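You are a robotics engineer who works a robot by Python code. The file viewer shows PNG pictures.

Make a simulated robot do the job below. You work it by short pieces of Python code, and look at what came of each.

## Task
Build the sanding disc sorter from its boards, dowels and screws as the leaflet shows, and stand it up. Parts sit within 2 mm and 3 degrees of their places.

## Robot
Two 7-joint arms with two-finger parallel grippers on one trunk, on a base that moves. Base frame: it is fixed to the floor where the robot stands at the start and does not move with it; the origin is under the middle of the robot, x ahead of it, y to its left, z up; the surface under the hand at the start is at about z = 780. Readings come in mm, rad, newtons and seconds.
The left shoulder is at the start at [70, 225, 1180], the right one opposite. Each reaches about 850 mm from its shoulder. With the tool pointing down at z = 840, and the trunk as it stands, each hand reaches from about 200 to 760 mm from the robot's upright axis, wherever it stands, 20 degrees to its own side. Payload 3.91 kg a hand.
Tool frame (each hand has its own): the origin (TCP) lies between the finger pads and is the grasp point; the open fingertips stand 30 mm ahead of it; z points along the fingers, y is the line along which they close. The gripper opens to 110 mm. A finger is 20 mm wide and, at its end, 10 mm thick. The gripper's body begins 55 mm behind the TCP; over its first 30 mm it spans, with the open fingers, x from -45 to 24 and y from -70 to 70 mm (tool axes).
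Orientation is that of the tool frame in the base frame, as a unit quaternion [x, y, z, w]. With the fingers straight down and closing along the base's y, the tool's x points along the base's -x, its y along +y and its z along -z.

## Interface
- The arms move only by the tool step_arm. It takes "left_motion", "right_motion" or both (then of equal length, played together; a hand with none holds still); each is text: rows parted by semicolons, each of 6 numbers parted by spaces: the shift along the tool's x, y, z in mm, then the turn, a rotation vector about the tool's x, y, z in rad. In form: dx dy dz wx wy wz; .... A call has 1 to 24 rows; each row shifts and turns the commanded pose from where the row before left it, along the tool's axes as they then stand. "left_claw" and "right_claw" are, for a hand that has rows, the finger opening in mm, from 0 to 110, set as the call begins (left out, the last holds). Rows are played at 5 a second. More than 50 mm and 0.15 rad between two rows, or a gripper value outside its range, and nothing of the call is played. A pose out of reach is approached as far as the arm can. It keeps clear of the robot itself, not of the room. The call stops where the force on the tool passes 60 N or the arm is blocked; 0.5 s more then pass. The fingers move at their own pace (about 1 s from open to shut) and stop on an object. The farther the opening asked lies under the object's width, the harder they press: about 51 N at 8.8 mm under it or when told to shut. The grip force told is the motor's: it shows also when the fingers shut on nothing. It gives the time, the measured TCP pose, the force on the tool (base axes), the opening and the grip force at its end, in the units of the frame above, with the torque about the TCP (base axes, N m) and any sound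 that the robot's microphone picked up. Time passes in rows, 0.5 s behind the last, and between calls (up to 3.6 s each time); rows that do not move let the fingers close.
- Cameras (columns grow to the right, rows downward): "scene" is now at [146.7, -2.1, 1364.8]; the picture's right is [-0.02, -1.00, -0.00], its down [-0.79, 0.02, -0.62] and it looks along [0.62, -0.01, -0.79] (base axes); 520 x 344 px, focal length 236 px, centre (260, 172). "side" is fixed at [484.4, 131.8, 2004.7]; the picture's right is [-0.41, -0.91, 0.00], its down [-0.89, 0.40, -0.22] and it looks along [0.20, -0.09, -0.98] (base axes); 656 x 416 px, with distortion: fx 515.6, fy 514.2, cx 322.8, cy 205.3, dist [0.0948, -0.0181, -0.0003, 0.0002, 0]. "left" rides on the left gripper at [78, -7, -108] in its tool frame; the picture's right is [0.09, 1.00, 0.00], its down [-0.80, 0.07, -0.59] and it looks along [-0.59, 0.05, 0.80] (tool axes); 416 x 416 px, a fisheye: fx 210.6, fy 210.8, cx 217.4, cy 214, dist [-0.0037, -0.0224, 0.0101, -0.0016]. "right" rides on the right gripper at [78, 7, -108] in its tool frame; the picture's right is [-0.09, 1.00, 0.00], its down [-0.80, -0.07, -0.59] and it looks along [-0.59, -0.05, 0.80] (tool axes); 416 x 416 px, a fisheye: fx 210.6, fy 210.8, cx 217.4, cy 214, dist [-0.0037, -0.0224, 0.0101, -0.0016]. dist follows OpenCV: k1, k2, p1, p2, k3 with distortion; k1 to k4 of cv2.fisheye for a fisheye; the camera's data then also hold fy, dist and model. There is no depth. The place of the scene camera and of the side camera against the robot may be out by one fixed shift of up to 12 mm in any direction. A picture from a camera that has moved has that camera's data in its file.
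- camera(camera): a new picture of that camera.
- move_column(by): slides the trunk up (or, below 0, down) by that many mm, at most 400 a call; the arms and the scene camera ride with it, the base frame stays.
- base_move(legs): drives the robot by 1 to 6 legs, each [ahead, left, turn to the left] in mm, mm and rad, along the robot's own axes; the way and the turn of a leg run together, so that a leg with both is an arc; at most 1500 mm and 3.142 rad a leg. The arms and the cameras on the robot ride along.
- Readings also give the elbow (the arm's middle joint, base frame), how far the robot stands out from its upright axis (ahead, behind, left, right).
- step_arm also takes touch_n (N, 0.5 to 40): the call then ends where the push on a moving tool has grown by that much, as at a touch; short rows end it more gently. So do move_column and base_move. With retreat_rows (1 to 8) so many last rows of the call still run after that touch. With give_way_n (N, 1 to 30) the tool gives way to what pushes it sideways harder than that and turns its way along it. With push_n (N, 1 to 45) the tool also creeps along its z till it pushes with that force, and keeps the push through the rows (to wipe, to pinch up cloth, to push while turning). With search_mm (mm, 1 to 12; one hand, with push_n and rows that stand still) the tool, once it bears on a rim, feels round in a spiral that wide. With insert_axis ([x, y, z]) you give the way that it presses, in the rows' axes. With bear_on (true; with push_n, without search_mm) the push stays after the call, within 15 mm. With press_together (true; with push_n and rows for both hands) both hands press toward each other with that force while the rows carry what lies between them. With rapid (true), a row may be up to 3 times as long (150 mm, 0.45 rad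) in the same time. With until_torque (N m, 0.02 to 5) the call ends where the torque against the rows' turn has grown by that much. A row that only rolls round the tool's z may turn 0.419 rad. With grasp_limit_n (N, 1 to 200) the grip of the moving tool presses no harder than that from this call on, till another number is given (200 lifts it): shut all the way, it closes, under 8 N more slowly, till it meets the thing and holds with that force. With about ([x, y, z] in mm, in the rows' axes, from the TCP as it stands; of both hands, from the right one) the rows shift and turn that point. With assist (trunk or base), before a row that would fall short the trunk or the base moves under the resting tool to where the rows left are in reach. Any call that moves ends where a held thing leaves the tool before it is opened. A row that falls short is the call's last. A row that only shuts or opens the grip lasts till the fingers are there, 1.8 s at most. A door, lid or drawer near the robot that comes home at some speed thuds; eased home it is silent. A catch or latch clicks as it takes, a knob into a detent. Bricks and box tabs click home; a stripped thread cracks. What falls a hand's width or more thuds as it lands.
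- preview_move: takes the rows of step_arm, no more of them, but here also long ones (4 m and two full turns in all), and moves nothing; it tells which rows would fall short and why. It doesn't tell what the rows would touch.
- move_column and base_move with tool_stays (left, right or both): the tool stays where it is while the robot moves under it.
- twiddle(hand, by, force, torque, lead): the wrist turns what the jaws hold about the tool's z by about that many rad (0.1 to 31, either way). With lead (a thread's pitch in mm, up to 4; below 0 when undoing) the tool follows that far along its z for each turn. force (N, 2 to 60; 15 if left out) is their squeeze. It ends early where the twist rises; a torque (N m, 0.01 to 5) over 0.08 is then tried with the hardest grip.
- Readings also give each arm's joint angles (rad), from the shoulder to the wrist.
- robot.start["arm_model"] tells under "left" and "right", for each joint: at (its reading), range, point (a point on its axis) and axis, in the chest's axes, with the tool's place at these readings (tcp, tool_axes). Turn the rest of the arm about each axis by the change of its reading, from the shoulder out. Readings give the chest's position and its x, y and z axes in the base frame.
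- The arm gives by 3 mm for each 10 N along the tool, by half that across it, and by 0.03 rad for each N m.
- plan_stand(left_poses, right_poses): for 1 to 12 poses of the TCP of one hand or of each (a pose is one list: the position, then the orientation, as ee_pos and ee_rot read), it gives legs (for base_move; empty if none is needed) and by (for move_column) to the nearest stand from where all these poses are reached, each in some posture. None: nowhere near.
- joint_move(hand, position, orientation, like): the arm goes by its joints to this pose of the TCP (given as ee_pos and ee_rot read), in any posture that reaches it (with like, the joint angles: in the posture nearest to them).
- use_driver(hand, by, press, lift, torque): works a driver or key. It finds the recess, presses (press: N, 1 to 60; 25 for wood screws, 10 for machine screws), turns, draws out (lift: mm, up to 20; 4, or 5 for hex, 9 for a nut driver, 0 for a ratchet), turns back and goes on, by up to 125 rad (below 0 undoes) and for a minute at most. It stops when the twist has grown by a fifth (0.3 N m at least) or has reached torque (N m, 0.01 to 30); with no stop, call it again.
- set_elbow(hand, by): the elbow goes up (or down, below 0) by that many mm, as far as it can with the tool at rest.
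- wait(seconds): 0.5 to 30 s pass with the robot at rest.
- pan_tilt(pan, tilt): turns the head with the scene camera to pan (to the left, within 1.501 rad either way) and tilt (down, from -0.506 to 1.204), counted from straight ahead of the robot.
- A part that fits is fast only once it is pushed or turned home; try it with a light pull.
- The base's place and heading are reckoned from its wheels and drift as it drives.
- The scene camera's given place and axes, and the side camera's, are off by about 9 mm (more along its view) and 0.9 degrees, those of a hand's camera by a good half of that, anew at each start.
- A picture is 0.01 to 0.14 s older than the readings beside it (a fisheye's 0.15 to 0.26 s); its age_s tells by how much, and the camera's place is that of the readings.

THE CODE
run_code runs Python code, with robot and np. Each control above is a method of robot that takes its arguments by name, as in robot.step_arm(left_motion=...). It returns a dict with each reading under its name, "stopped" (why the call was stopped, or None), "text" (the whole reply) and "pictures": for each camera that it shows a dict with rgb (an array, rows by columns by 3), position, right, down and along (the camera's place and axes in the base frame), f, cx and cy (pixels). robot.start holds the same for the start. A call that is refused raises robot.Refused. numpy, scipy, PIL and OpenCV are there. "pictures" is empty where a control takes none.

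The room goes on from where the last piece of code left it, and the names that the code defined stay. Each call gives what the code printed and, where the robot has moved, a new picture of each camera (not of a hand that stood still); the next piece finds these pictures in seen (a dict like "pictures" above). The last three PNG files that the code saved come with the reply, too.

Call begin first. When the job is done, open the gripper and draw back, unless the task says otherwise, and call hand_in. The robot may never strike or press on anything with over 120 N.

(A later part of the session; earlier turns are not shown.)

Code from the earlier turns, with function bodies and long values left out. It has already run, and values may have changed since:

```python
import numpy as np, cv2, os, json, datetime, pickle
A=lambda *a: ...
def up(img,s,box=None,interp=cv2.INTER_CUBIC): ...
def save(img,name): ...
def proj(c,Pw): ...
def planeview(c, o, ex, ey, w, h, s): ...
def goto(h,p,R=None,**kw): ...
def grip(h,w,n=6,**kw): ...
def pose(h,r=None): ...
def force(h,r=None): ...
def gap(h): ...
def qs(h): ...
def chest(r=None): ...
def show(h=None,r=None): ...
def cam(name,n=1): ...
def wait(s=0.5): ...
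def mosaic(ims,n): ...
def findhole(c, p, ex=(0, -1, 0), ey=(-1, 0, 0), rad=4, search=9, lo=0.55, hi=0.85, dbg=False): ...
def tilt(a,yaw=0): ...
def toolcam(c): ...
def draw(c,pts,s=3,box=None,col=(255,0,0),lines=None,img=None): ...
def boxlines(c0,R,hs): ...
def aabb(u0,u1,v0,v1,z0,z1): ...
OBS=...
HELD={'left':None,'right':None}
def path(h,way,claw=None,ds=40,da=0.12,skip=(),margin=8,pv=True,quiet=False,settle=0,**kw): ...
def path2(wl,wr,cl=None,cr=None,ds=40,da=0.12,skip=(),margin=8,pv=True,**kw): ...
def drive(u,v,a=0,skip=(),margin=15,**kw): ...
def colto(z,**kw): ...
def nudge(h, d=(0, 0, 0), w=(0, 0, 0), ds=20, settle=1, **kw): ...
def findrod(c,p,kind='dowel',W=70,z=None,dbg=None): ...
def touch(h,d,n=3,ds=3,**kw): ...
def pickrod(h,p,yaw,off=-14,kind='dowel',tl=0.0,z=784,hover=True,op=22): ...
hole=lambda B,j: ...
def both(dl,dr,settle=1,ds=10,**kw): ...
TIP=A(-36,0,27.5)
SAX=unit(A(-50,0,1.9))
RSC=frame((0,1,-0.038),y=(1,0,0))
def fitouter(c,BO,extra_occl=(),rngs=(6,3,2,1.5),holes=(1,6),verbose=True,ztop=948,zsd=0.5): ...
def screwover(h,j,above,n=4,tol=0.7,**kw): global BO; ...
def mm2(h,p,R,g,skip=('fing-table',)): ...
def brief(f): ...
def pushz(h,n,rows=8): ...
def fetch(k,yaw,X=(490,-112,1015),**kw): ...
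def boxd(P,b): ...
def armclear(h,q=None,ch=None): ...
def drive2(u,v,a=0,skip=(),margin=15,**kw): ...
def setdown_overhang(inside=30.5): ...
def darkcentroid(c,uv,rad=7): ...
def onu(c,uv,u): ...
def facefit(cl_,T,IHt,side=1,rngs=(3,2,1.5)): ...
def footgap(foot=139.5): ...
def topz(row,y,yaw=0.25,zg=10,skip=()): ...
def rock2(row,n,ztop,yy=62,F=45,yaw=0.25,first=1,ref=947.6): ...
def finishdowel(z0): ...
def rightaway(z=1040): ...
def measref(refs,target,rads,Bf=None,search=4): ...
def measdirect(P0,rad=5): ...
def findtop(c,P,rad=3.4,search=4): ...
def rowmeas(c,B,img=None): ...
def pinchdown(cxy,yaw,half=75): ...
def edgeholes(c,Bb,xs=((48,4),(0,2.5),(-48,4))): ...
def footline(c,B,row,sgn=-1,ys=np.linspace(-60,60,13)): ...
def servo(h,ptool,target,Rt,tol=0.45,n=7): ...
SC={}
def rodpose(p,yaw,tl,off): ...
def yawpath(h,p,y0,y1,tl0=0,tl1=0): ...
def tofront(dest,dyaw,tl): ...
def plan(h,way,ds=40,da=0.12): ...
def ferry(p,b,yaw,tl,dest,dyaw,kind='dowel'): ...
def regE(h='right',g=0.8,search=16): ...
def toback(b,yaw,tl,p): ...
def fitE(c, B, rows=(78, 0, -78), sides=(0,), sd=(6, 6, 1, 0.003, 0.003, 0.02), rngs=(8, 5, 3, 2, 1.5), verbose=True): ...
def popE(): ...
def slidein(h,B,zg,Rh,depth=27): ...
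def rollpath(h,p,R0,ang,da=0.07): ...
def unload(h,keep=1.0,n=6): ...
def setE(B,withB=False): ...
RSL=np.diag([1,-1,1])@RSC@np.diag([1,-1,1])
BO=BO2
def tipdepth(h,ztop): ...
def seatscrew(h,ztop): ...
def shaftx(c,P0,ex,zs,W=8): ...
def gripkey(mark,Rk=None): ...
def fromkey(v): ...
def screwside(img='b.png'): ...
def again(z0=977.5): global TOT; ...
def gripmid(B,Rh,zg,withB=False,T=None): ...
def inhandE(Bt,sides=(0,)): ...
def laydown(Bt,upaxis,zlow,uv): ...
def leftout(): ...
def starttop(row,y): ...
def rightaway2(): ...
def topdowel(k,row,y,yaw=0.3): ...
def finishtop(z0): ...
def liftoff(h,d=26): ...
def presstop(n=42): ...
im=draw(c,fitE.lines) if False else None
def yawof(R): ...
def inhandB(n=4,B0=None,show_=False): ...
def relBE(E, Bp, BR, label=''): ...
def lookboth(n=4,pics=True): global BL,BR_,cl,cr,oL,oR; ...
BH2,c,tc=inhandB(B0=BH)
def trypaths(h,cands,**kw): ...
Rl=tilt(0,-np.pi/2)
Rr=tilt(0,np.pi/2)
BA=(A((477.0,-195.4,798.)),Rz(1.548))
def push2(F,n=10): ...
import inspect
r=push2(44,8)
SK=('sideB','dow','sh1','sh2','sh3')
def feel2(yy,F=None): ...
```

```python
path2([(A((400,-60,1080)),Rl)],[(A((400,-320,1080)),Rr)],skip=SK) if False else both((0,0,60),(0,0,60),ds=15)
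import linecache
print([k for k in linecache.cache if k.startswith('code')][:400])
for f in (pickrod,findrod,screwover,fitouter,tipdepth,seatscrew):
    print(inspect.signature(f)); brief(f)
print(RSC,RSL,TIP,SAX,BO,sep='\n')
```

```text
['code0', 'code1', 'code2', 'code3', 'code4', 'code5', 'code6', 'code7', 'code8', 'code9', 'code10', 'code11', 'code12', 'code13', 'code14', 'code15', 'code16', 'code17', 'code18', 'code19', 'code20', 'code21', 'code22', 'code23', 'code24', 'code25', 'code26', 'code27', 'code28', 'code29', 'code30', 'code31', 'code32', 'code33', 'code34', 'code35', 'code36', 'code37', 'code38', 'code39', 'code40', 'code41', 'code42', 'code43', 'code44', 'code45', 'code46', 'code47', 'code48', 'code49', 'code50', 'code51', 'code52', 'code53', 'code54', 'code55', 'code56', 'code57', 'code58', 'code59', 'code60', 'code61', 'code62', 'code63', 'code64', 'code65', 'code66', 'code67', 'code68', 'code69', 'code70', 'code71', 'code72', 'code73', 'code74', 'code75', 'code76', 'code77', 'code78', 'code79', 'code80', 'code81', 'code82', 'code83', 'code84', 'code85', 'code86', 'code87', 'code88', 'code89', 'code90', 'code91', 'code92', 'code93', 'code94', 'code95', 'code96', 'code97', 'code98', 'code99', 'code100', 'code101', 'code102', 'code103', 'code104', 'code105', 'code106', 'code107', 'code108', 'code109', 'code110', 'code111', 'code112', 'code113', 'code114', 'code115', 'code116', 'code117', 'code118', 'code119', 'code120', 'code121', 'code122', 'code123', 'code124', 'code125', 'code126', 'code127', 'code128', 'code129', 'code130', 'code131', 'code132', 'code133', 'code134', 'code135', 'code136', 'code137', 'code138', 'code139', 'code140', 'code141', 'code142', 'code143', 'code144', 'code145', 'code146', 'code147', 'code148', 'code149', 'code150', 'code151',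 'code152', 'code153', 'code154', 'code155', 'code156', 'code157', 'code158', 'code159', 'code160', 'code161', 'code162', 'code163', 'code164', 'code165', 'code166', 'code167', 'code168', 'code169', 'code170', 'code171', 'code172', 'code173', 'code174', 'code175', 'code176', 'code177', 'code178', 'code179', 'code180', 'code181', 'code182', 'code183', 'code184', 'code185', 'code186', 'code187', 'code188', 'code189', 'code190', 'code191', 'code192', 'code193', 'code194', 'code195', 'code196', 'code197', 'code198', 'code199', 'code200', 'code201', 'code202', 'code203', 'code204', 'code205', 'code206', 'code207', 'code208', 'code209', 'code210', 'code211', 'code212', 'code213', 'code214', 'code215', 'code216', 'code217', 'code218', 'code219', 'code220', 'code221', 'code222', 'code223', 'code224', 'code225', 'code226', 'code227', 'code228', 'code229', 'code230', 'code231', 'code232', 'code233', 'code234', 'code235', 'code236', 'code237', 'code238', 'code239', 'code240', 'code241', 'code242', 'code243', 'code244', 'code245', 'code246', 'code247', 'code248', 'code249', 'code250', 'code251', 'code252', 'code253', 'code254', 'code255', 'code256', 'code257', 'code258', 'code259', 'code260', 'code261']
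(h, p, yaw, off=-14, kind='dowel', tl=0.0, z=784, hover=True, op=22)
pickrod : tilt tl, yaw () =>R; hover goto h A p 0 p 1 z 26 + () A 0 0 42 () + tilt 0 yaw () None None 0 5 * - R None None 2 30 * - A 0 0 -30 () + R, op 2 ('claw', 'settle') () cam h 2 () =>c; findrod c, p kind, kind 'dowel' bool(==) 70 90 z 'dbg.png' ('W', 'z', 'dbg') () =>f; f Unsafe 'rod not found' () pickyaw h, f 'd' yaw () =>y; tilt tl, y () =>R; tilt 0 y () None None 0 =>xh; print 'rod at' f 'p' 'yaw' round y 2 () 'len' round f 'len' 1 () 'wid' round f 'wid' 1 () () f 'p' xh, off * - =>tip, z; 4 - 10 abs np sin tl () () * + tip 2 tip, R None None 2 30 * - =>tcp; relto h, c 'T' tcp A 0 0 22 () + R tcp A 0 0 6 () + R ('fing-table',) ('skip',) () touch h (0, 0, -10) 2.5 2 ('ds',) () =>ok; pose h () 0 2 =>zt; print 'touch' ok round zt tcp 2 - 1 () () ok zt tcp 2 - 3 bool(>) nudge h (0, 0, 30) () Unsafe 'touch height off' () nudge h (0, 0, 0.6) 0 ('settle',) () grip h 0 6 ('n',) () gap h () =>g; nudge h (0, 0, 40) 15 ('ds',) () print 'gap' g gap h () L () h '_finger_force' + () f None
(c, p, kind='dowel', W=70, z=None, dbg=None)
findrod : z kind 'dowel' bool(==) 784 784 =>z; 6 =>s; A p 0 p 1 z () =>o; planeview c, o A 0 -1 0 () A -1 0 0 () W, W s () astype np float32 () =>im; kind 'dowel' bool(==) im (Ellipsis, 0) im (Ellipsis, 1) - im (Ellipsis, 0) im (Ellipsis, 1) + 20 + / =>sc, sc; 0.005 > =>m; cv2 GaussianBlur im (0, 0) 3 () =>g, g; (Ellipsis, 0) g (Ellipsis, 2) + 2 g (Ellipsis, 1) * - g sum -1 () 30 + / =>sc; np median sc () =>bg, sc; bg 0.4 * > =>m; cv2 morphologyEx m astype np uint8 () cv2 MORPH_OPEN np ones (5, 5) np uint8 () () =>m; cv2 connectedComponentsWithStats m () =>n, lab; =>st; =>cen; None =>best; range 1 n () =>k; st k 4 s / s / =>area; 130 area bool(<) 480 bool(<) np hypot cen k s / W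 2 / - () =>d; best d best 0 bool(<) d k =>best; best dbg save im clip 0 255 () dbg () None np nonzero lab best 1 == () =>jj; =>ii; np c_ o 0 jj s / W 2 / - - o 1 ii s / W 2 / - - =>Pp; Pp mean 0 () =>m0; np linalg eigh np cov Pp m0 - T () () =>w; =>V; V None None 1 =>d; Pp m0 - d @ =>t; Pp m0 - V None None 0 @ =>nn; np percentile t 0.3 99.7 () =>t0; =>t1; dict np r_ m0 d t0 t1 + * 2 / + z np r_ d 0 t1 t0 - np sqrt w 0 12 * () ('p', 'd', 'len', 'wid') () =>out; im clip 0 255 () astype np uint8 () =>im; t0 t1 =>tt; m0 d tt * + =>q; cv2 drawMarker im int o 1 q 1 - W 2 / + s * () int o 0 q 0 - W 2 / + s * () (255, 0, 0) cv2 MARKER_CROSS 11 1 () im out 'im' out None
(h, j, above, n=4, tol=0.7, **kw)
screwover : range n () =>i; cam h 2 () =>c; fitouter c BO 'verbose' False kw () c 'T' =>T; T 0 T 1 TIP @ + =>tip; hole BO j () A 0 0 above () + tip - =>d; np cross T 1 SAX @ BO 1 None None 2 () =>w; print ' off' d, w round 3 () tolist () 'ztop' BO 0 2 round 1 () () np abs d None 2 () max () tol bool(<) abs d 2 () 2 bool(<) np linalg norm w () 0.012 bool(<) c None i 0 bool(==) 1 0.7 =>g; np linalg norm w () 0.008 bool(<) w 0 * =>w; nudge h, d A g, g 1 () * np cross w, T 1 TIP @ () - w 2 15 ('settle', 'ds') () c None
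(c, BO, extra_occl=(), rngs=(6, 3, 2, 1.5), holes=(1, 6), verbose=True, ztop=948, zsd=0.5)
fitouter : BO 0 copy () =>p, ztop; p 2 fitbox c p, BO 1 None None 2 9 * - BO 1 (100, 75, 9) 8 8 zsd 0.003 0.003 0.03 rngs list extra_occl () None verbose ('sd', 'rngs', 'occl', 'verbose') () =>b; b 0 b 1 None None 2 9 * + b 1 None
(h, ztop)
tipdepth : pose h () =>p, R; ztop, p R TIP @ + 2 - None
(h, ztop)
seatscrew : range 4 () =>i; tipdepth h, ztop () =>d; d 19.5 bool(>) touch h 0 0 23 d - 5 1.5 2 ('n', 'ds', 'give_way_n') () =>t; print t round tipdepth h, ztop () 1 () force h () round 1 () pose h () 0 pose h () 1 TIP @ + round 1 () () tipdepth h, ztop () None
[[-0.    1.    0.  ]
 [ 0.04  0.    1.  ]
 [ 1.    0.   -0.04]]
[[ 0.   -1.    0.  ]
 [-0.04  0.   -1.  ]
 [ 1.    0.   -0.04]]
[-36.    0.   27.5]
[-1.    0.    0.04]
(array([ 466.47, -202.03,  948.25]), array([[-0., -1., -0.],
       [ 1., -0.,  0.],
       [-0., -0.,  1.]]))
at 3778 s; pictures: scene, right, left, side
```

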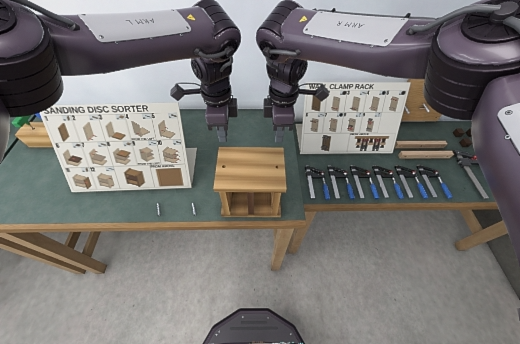

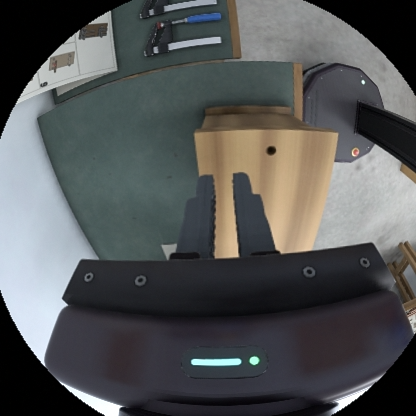

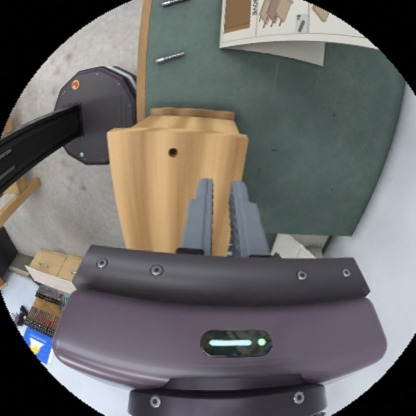

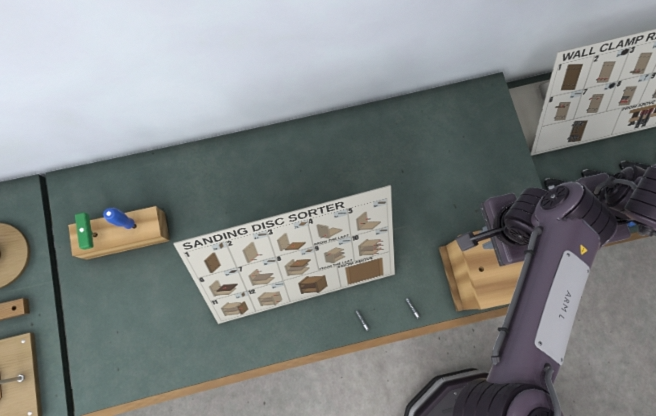

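```python
popE(); OBS.pop('dow',None); setE(BA,True)
path2([(A((400,20,1070)),tilt(0,-0.6))],[(A((380,-400,1070)),tilt(0,0.8))],cl=22,cr=22)
drive(-70,-80,0)
colto(1290)
print(chest()[0],pose('left')[0],pose('right')[0])
path('left',yawpath('left',A((425,70,900)),-0.6,0.0))
c=cam('left',3)
for k,p in dict(S2=(431,-3),S3=(431,116)).items():
    f_=findrod(c,A(p[0],p[1],784),kind='screw',W=90)
    if f_: f_.pop('im',None); SC[k]=f_; print(k,f_['p'].round(1),f_['d'].round(2),round(f_['len'],1))
save(planeview(c,A(430,57,784),A(0,-1,0),A(-1,0,0),190,90,5),'a.png'); show()
```

```text
Traceback (most recent call last):
  File "code268", line 4, in <module>
    colto(1290)
    ~~~~~^^^^^^
Unsafe: right too near: {'fing-sideB': -3.0}
at 3783 s; pictures: scene, right, left, side
```

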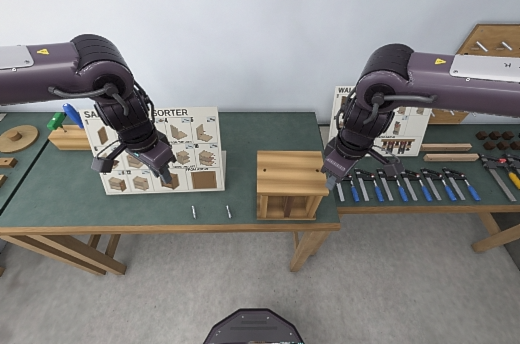

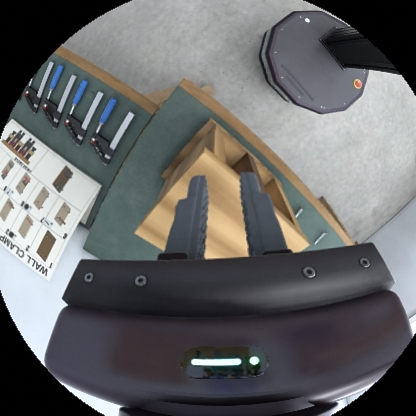

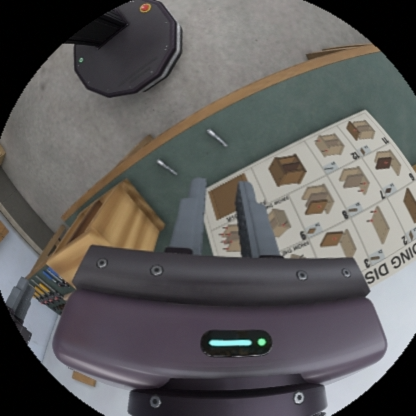

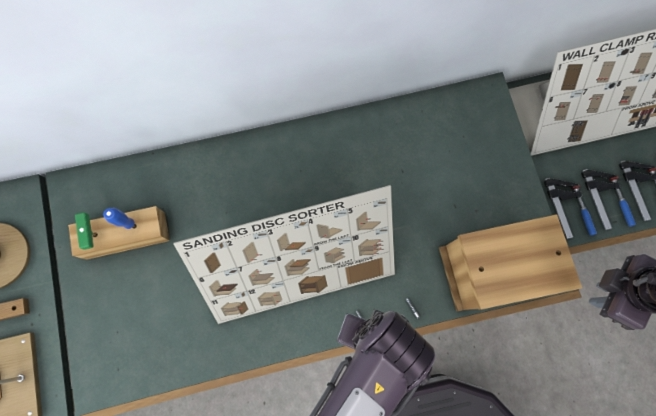

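```python
goto('right',(320,-300,1110))
colto(1290)
print(chest()[0],pose('left')[0],pose('right')[0])
path('left',yawpath('left',A((425,70,900)),-0.6,0.0))
c=cam('left',3)
for k,p in dict(S2=(431,-3),S3=(431,116)).items():
    f_=findrod(c,A(p[0],p[1],784),kind='screw',W=90)
    if f_: f_.pop('im',None); SC[k]=f_; print(k,f_['p'].round(1),f_['d'].round(2),round(f_['len'],1))
save(planeview(c,A(430,57,784),A(0,-1,0),A(-1,0,0),190,90,5),'a.png'); show()
```

```text
[ -65.57  -80.79 1289.8 ] [404.99 136.15 995.1 ] [ 316.83 -301.72 1034.4 ]
S2 [434.    2.6 784. ] [-0.95 -0.3   0.  ] 48.4
S3 [434.5 122.  784. ] [-0.96 -0.29  0.  ] 48.4
left p [425.8   70.13 898.3 ] z [0.002, -0.002, -1.0] y [-0.002, 1.0, -0.002] F [ 0.4  0.5 -0.4] M [-0.   -0.02 -0.05] gap 22.0 0.1 q [ 1.56  0.56 -1.98  1.56 -1.15 -0.01  2.59]
right p [ 318.28 -301.31 1035.2 ] z [-0.0, 0.004, -1.0] y [-0.716, 0.698, 0.003] F [ 0.5  0.1 -0.9] M [-0.03 -0.01  0.01] gap 21.6 0.0 q [ 2.05  0.94 -2.09  2.19 -1.31  0.15  1.95]
base [-74.663, -80.98, -0.019] chest z 1289.2 t 3787.7
at 3788 s; pictures: scene, right, left, side, a.png
```

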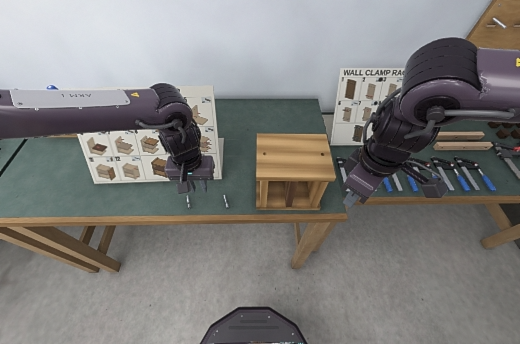

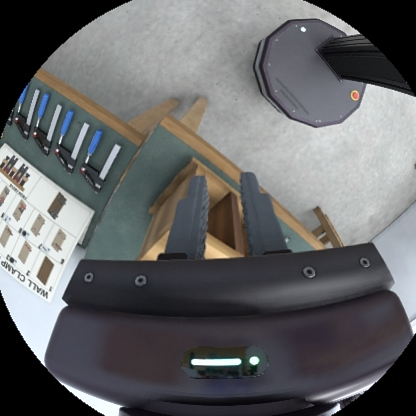

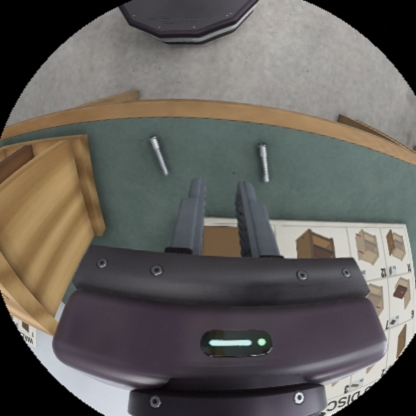

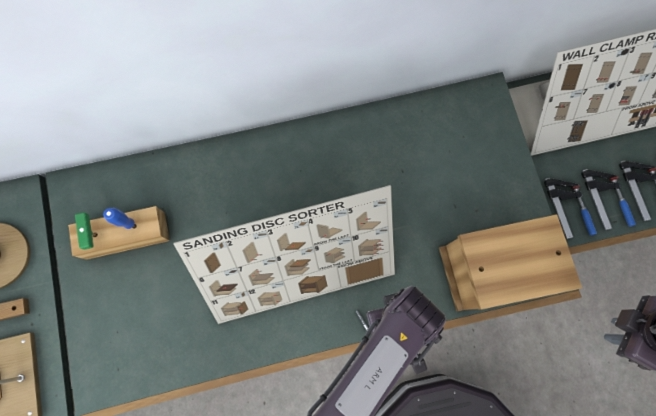

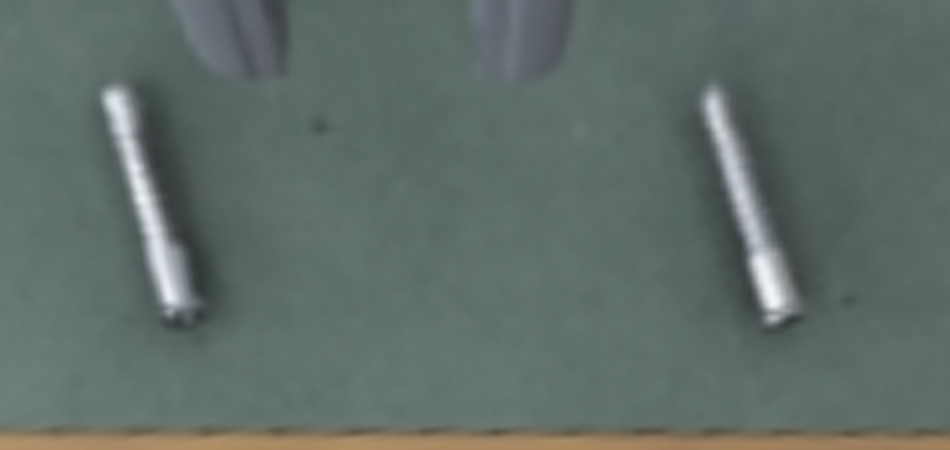

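```python
f_=pickrod('left',SC['S3']['p'],0.3,off=-11,kind='screw')
tc=toolcam(cam('left',3))
a1=draw(tc,[TIP,TIP+A(50,0,-2)],6,(170,130,280,270))
save(a1,'b.png'); show('left')
```

```text
rod at [433.63 120.56 784.  ] yaw 0.29 len 48.1 wid 7.1
touch True 0.3
gap 5.5 5.5 51.4
left p [422.32 119.03 850.3 ] z [-0.002, 0.001, -1.0] y [-0.288, 0.958, 0.002] F [ 0.2 -0.  -0.4] M [-0.    0.01 -0.02] gap 5.5 51.4 q [ 1.44  0.65 -1.97  1.5  -1.09 -0.07  2.73]
at 3796 s; pictures: scene, left, side, b.png
```

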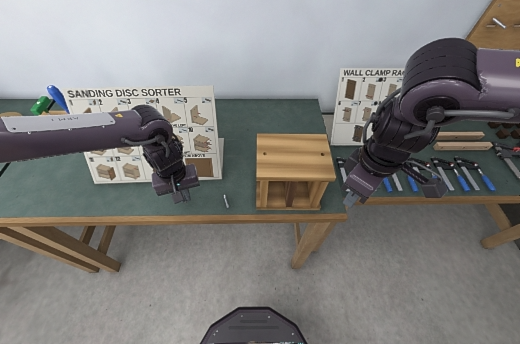

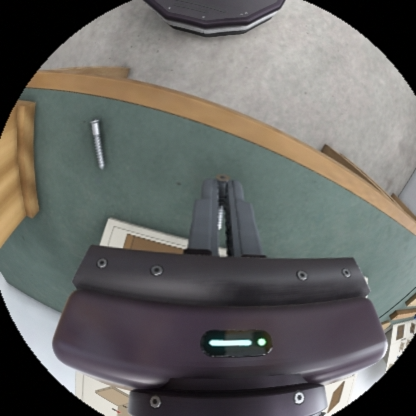

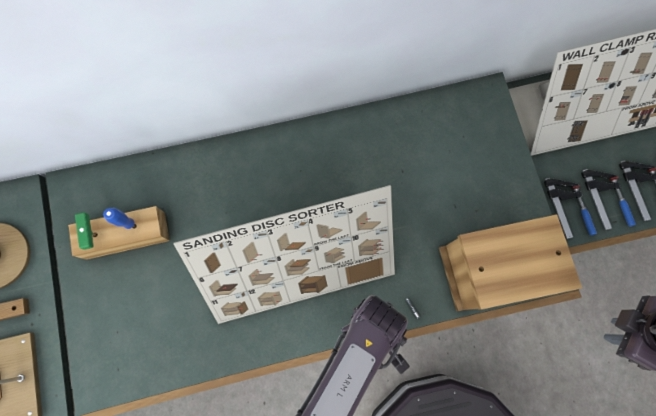

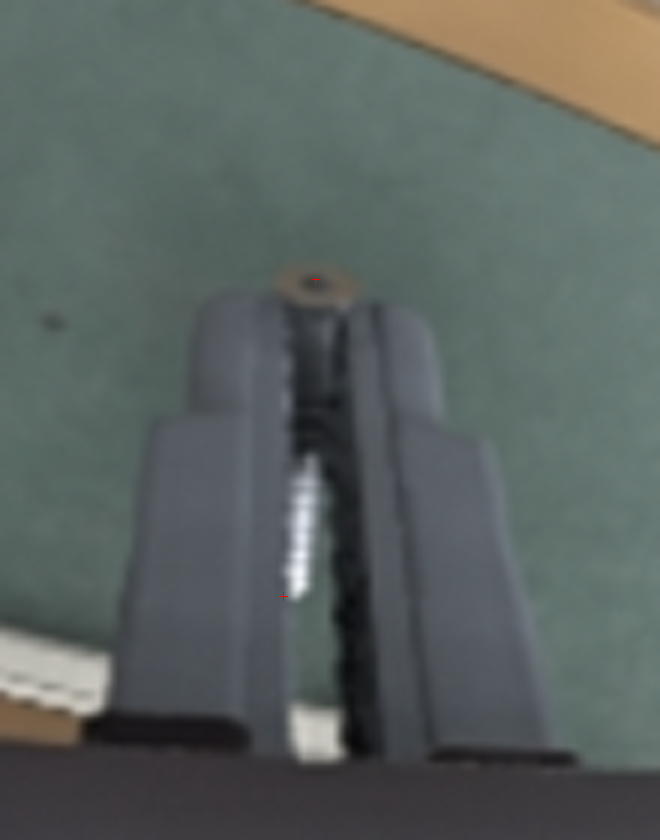

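```python
HELD['left']=np.array([TIP])
path('left',[(A(400,150,950),tilt(0,0.29))]+[(A(390,200,1020),tilt(0,y)) for y in (-0.7,-1.7,-2.8)])
print(qs('left'))
path('right',[(A(330,-150,1060),tilt(0,0.6)),(A(400,0,1040),tilt(0,0.3))],claw=22)
print(mm2('right',A(424,0,810),tilt(0,0.3),22))
f_=pickrod('right',SC['S2']['p'],0.3,off=-11,kind='screw')
tc=toolcam(cam('right',3))
a1=draw(tc,[TIP,TIP+A(50,0,-2)],6,(170,130,280,270))
save(a1,'b.png'); show('right'); print(armclear('right'))
```

```text
[ 2.09  0.95 -2.26  1.9  -1.23  0.19 -0.34]
(30, '')
rod at [433.65   1.64 784.  ] yaw 0.3 len 49.7 wid 7.0
touch True -0.3
gap 5.6 5.6 51.2
right p [423.28  -2.   852.2 ] z [-0.002, -0.001, -1.0] y [-0.292, 0.956, 0.0] F [ 0.   0.  -0.3] M [ 0.   -0.01  0.  ] gap 5.6 51.2 q [ 1.41 -0.22 -2.03  0.92 -1.13  0.12  2.47]
(70, 'sideB', [282.0, -225.0, 1235.0])
at 3814 s; pictures: scene, right, left, side, b.png
```

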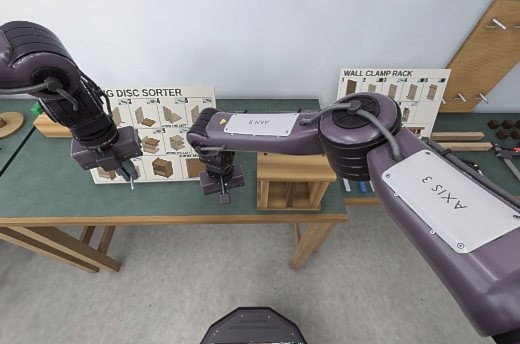

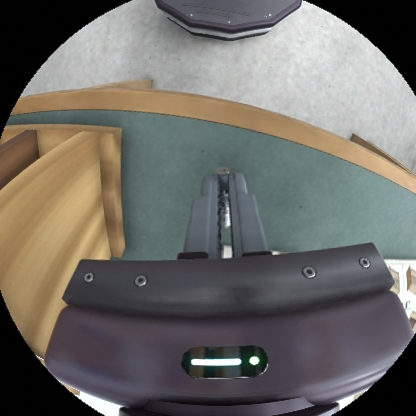

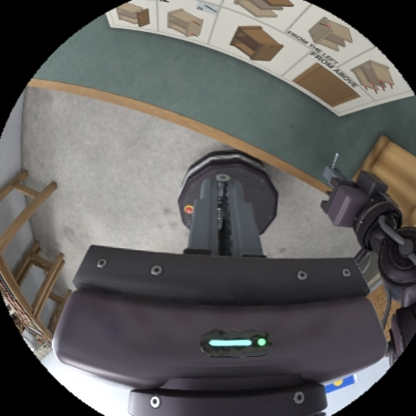

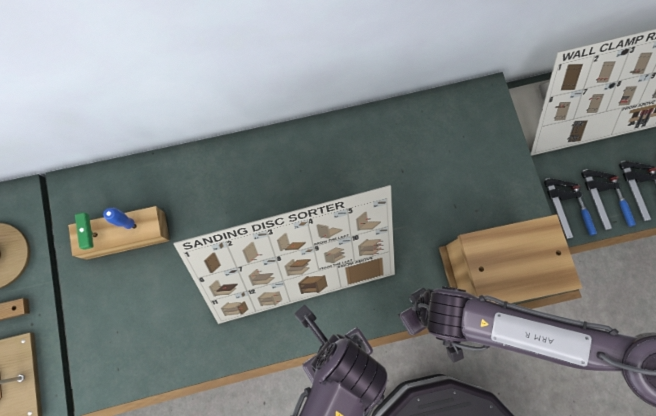

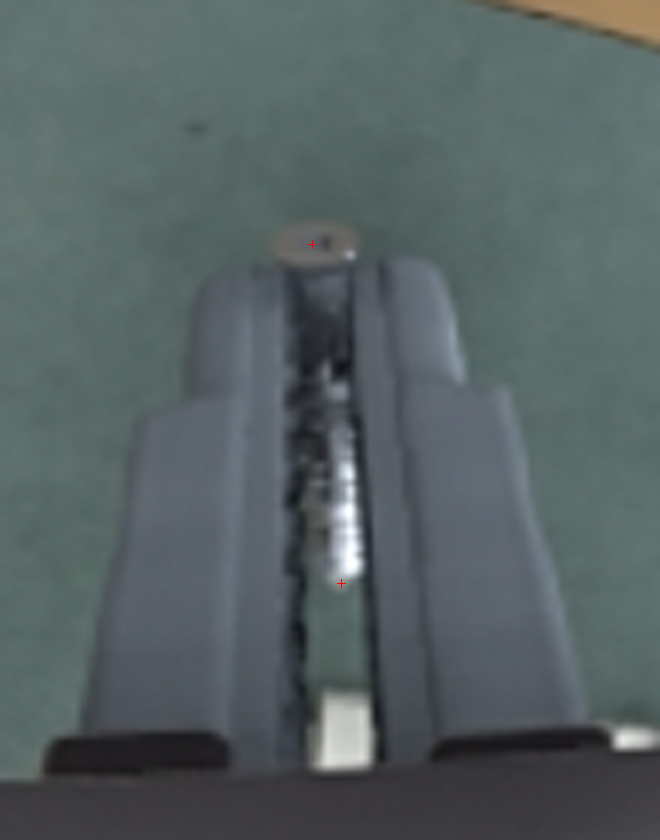

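```python
HELD['right']=np.array([TIP])
path('right',[(A(400,0,1040),tilt(0,0.3)),(A(330,-150,1070),tilt(0,0.8)),(A(330,-290,1070),tilt(0,1.2))])
drive(-70,-215,0)
print(pose('left')[0],pose('right')[0])
BO=(A(BA[0][0],BA[0][1],966),BA[1].copy()); print(hole(BO,6),hole(BO,1))
r=path('left',[(A(440,50,1030),tilt(0,-3.8)),(A(455,30,1048),tilt(-0.2,-4.71)),(A(465,-20,1048),tilt(-0.9,-4.71)),(A(476,-55,1038),RSL)],da=0.12)
print(qs('left').round(2),gap('left'))
tp=hole(BO,6)+A(0,0,22)-RSL@TIP
r=goto('left',tp,RSL,settle=2,margin=4)
c=cam('left',3)
BO2=fitouter(c,BO,ztop=966,rngs=(10,6,3,2,1.5)); print(hole(BO2,6))
f=findhole(c,hole(BO2,6),rad=4.8,search=5); print(f)
T=c['T']; save(draw(c,[hole(BO2,6),T[0]+T[1]@TIP],4,(110,110,330,280),lines=boxlines(BO2[0]-A(0,0,9),BO2[1],A(100,75,9))),'a.png')
```

```text
[ 396.08   62.74 1021.  ] [ 332.81 -426.19 1068.7 ]
[ 478.78 -117.42  966.  ] [ 475.22 -273.38  966.  ]
[ 1.1   1.   -1.58  1.37 -0.06  1.17 -2.11] 5.5
box [ 477.86 -195.97  957.04] turn [-0.0001, 0.0, 0.0062] size [200. 150.  18.] n 67 med px 0.05 inl 0.97
[ 479.15 -117.98  966.04]
{'p': array([ 475.77, -118.26,  966.04]), 'uv': array([218.14, 244.26]), 'r': np.float64(1.1201059296847036), 'rough': np.float64(0.23617010391090293), 'col': array([132.46, 122.  , 109.07], dtype=float32)}
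at 3828 s; pictures: scene, right, left, side, a.png
```

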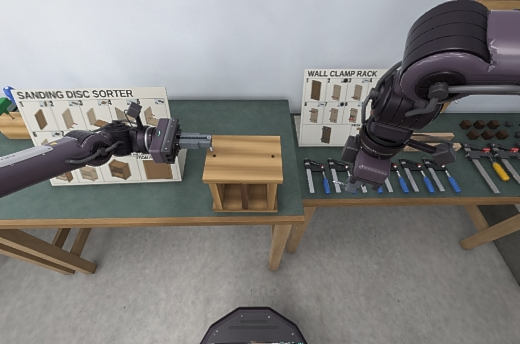

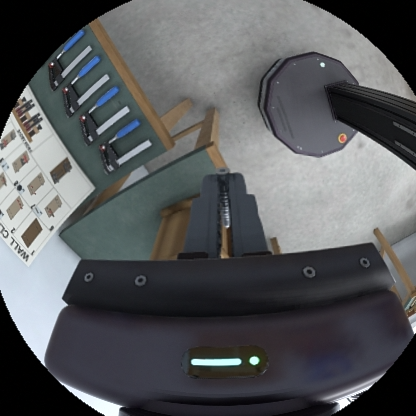

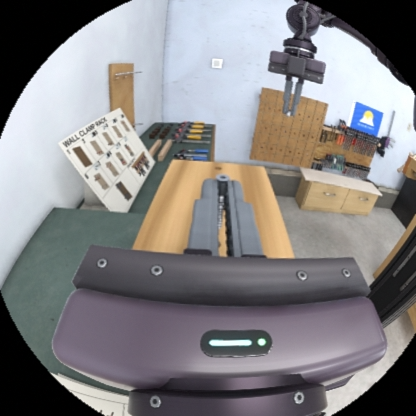

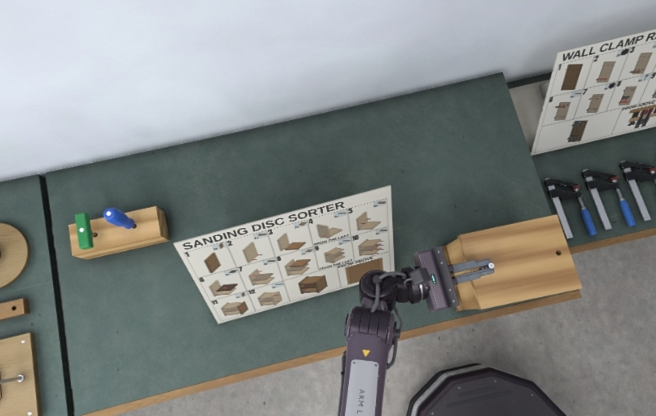

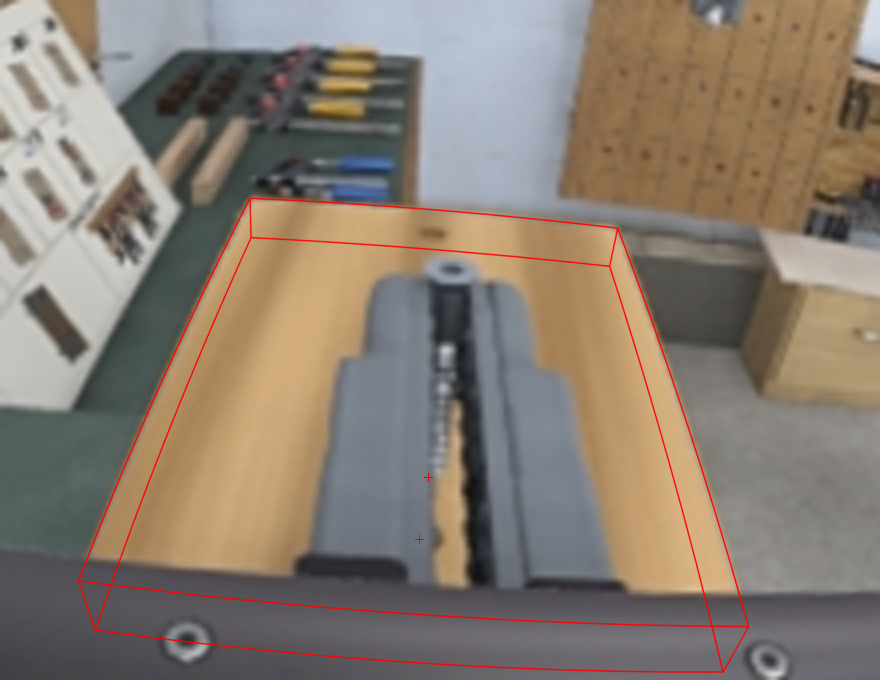

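```python
BO=BO2
c=screwover('left',6,5,ztop=966)
r=path('right',[(A(360,-330,1050),tilt(0.6,0.6)),(A(385,-170,1005),tilt(0.85,0.45))],settle=2)
cr_=cam('right',3); c=cam('left',3); T=c['T']; tip=T[0]+T[1]@TIP
BOr=fitouter(cr_,BO,ztop=966); print(hole(BOr,6),hole(BO,6),tip)
uv=proj(cr_,tip); x0,y0=int(uv[0])-40,int(uv[1])-45
save(mosaic([draw(c,[hole(BO,6),tip],8,(180,165,260,255)),draw(cr_,[hole(BO,6),tip,tip-T[1]@SAX*50],8,(x0,y0,x0+80,y0+90))],2),'a.png')
```

```text
off [  0.46  -2.62 -16.61] [-0.001, -0.002, 0.0] ztop 966.0
 off [-0.3   0.68  0.56] [-0.0, -0.005, -0.0] ztop 967.0
box [ 477.38 -195.65  956.63] turn [0.0112, 0.0001, -0.0023] size [200. 150.  18.] n 103 med px 0.1 inl 0.99
[ 479.   -117.67  965.65] [ 478.88 -118.33  967.06] [ 479.79 -117.42  971.49]
at 3833 s; pictures: scene, right, left, side, a.png
```

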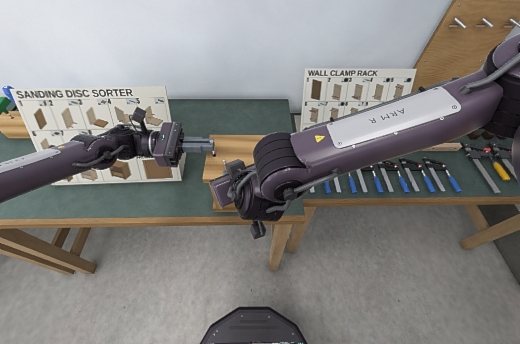

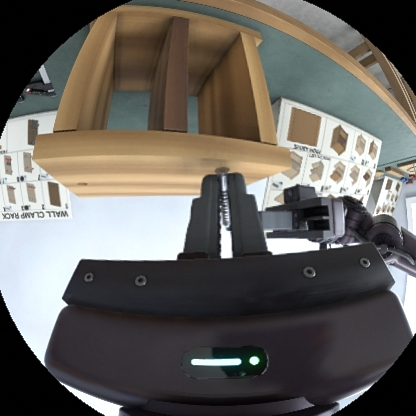

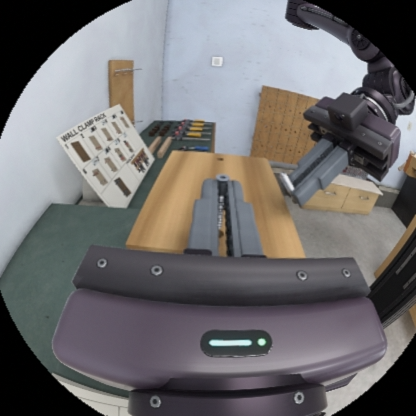

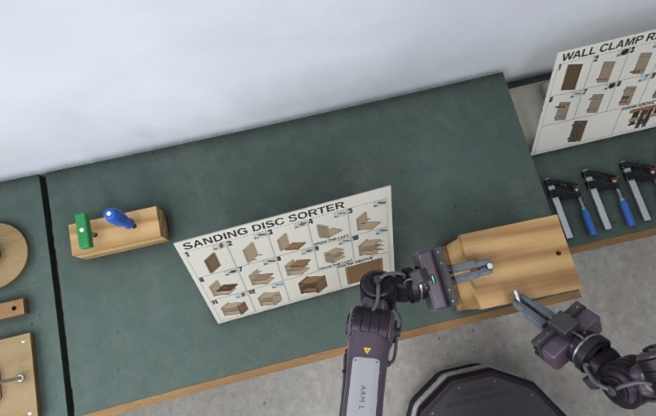

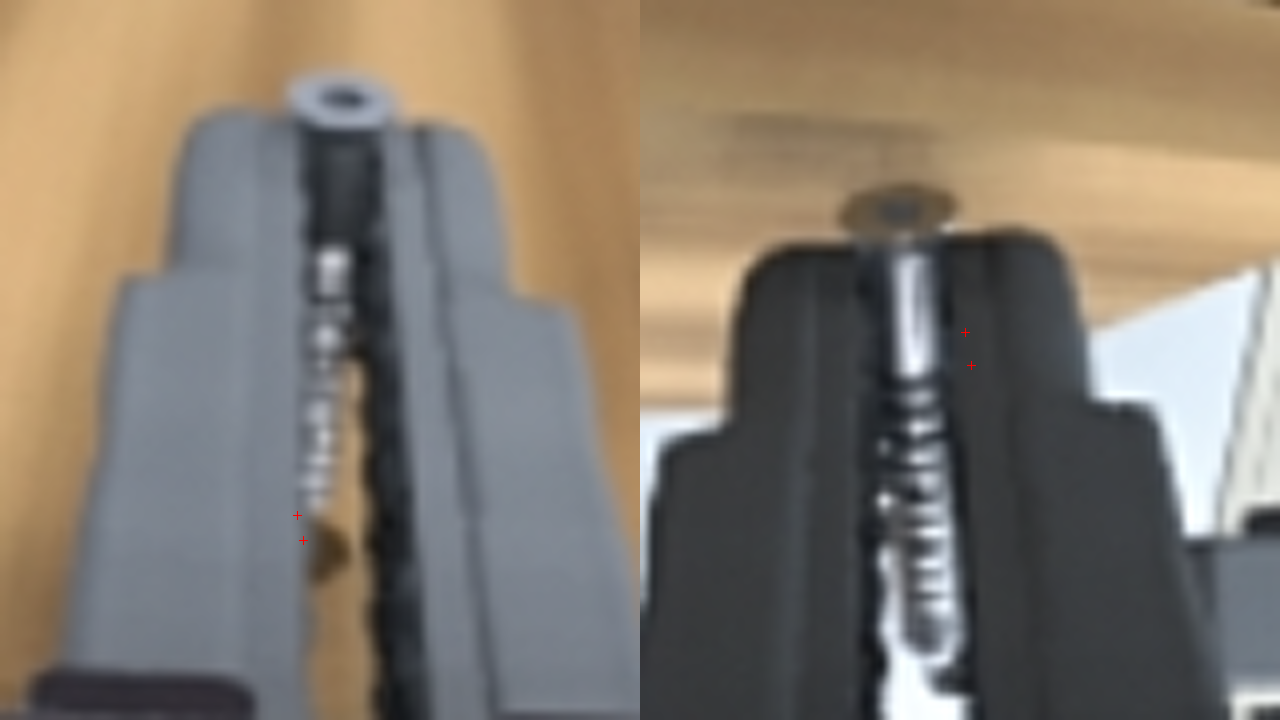

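```python
r=path('right',[(A(380,-215,1000),tilt(0.85,0.2))],settle=2)
cr_=cam('right',5)
BOr=fitouter(cr_,BO,ztop=966); print(hole(BOr,6))
uv=proj(cr_,tip); x0,y0=int(uv[0])-30,int(uv[1])-25
save(draw(cr_,[hole(BOr,6),tip,tip-T[1]@SAX*50],10,(x0,y0,x0+60,y0+70)),'a.png')
Eb=fitE(cr_,BA,sides=(0,))
fr=Eb[0]+Eb[1]@A(0,75,150)
im=planeview(cr_,fr,-Eb[1][:,0],A(0,0,-1),210,50,7)
save(im,'b.png')
print('B centre above E origin',Eb[1].T@(BOr[0]-Eb[0]))
```

```text
Traceback (most recent call last):
  File "code274", line 1, in <module>
    r=path('right',[(A(380,-215,1000),tilt(0.85,0.2))],settle=2)
Unsafe: right too near: {'fing-sideB': 7.4}
at 3833 s; pictures: none, as the robot has not moved
```

```python
r=path('right',[(A(368,-215,1008),tilt(0.85,0.2))],settle=2)
cr_=cam('right',5)
BOr=fitouter(cr_,BO,ztop=966); print(hole(BOr,6))
uv=proj(cr_,tip); x0,y0=int(uv[0])-30,int(uv[1])-25
save(draw(cr_,[hole(BOr,6),tip,tip-T[1]@SAX*50],10,(x0,y0,x0+60,y0+70)),'a.png')
Eb=fitE(cr_,BA,sides=(0,))
fr=Eb[0]+Eb[1]@A(0,75,150)
im=planeview(cr_,fr,-Eb[1][:,0],A(0,0,-1),210,50,7)
save(im,'b.png')
print('B centre above E origin',Eb[1].T@(BOr[0]-Eb[0]))
```

```text
box [ 476.1  -196.51  957.49] turn [0.0109, -0.001, -0.0055] size [200. 150.  18.] n 107 med px 0.14 inl 0.96
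[ 477.96 -118.55  966.59]
E [ 476.37 -196.44  798.11] turn [-0.0027, 0.0002, -0.0008] n 306 med 0.26 inl 0.75
B centre above E origin [ -0.12  -0.28 168.37]
at 3834 s; pictures: scene, right, side, a.png, b.png
```

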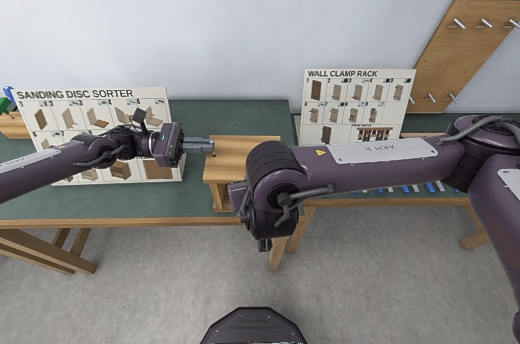

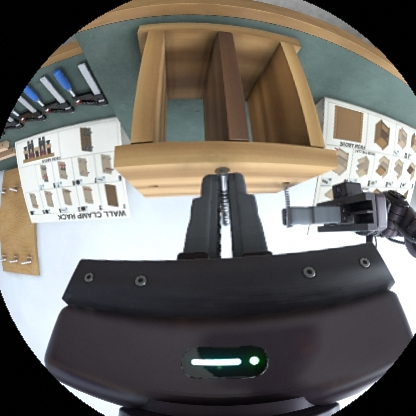

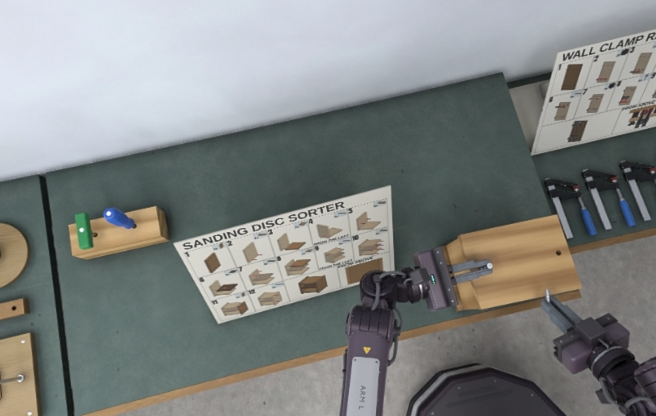

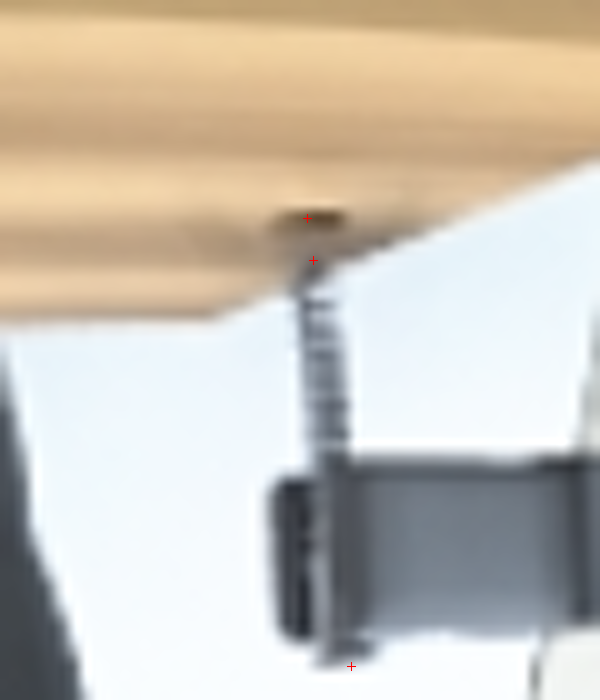

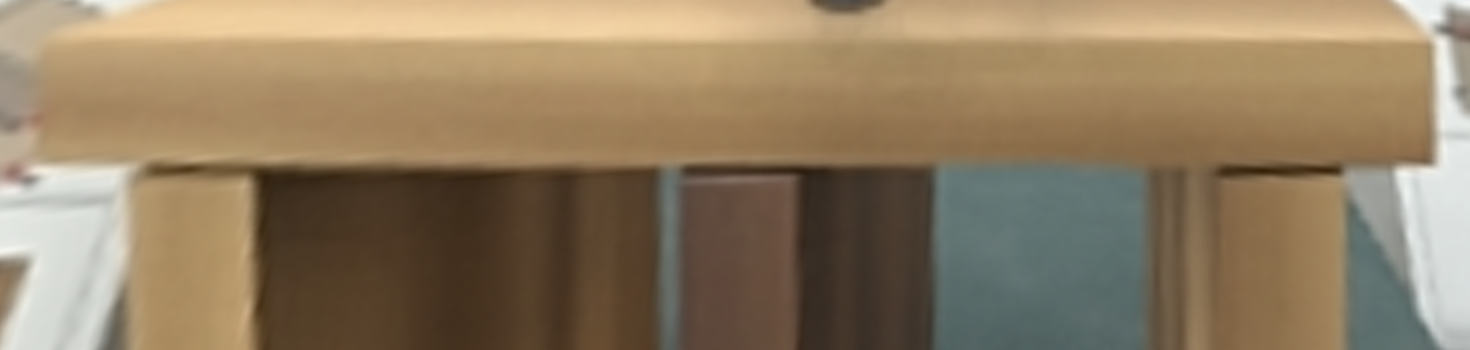

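```python
ZT=966.8
t=touch('left',(0,0,-27),n=3,ds=1.5); print(t,round(tipdepth('left',ZT),1),force('left').round(1))
seatscrew('left',ZT)
cr_=cam('right',3); save(up(cr_['rgb'],10,(x0,y0,x0+60,y0+70)),'a.png')
```

```text
True 4.8 [-0.4 -0.  -0.3]
True 21.1 [-1.3  0.2  0.1] [ 479.6 -119.4  945.7]
at 3840 s; pictures: scene, left, side, a.png
```

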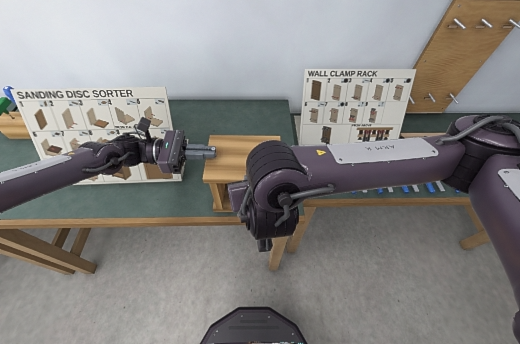

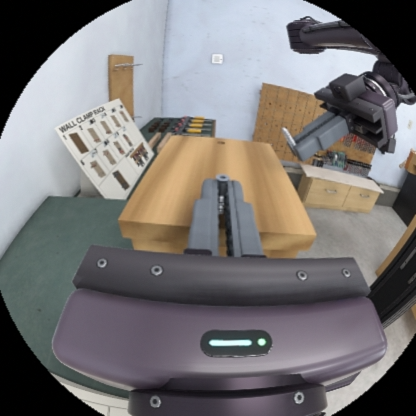

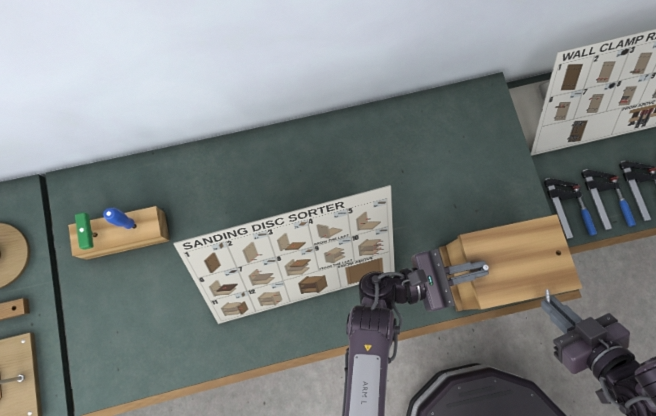

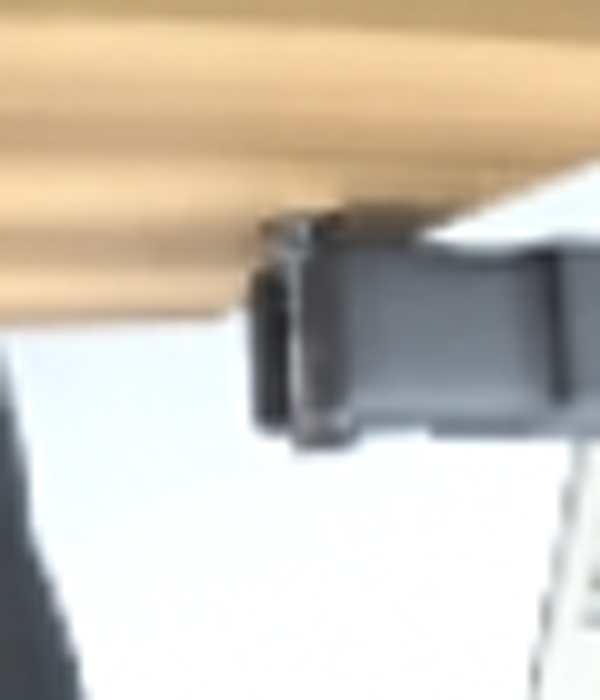

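```python
t=touch('left',(0,0,-2.5),n=3,ds=1); print(t,round(tipdepth('left',ZT),1),force('left').round(1))
grip('left',30,n=5); HELD['left']=None
nudge('left',(0,45,3),ds=10); nudge('left',(0,40,50))
hp6=hole(BO,6); OBS['screw']=aabb(hp6[0]-6,hp6[0]+6,hp6[1]-6,hp6[1]+6,966,997)
cl_=cam('left',3); cr_=cam('right',3)
a1=planeview(cr_,hp6+A(0,0,15),A(0,-1,0),A(0,0,-1),40,50,12); a2=planeview(cl_,hp6+A(0,0,15),A(-1,0,0),A(0,0,-1),40,50,12)
for a_ in (a1,a2):
    for z in (0,10,20,30): cv2.drawMarker(a_,(240,int((40-z)*12)),(255,0,0),cv2.MARKER_CROSS,11,1)
save(mosaic([a1,a2],2),'a.png')
r=path('left',[(A(450,20,1070),tilt(-0.8,-4.71)),(A(430,50,1070),tilt(0,-4.71)),(A(400,60,1070),tilt(0,-3.5)),(A(380,70,1070),tilt(0,-2.3)),(A(350,40,1060),tilt(0.2,-1.2))],claw=22)
print(qs('left'),qs('right'))
```

```text
True 21.1 [-1.  -0.1  0. ]
[ 2.12  1.24 -2.08  2.15 -1.28  0.2   1.29] [ 1.29  0.38 -1.63  2.12 -1.48 -1.15  3.02]
at 3856 s; pictures: scene, left, side, a.png
```

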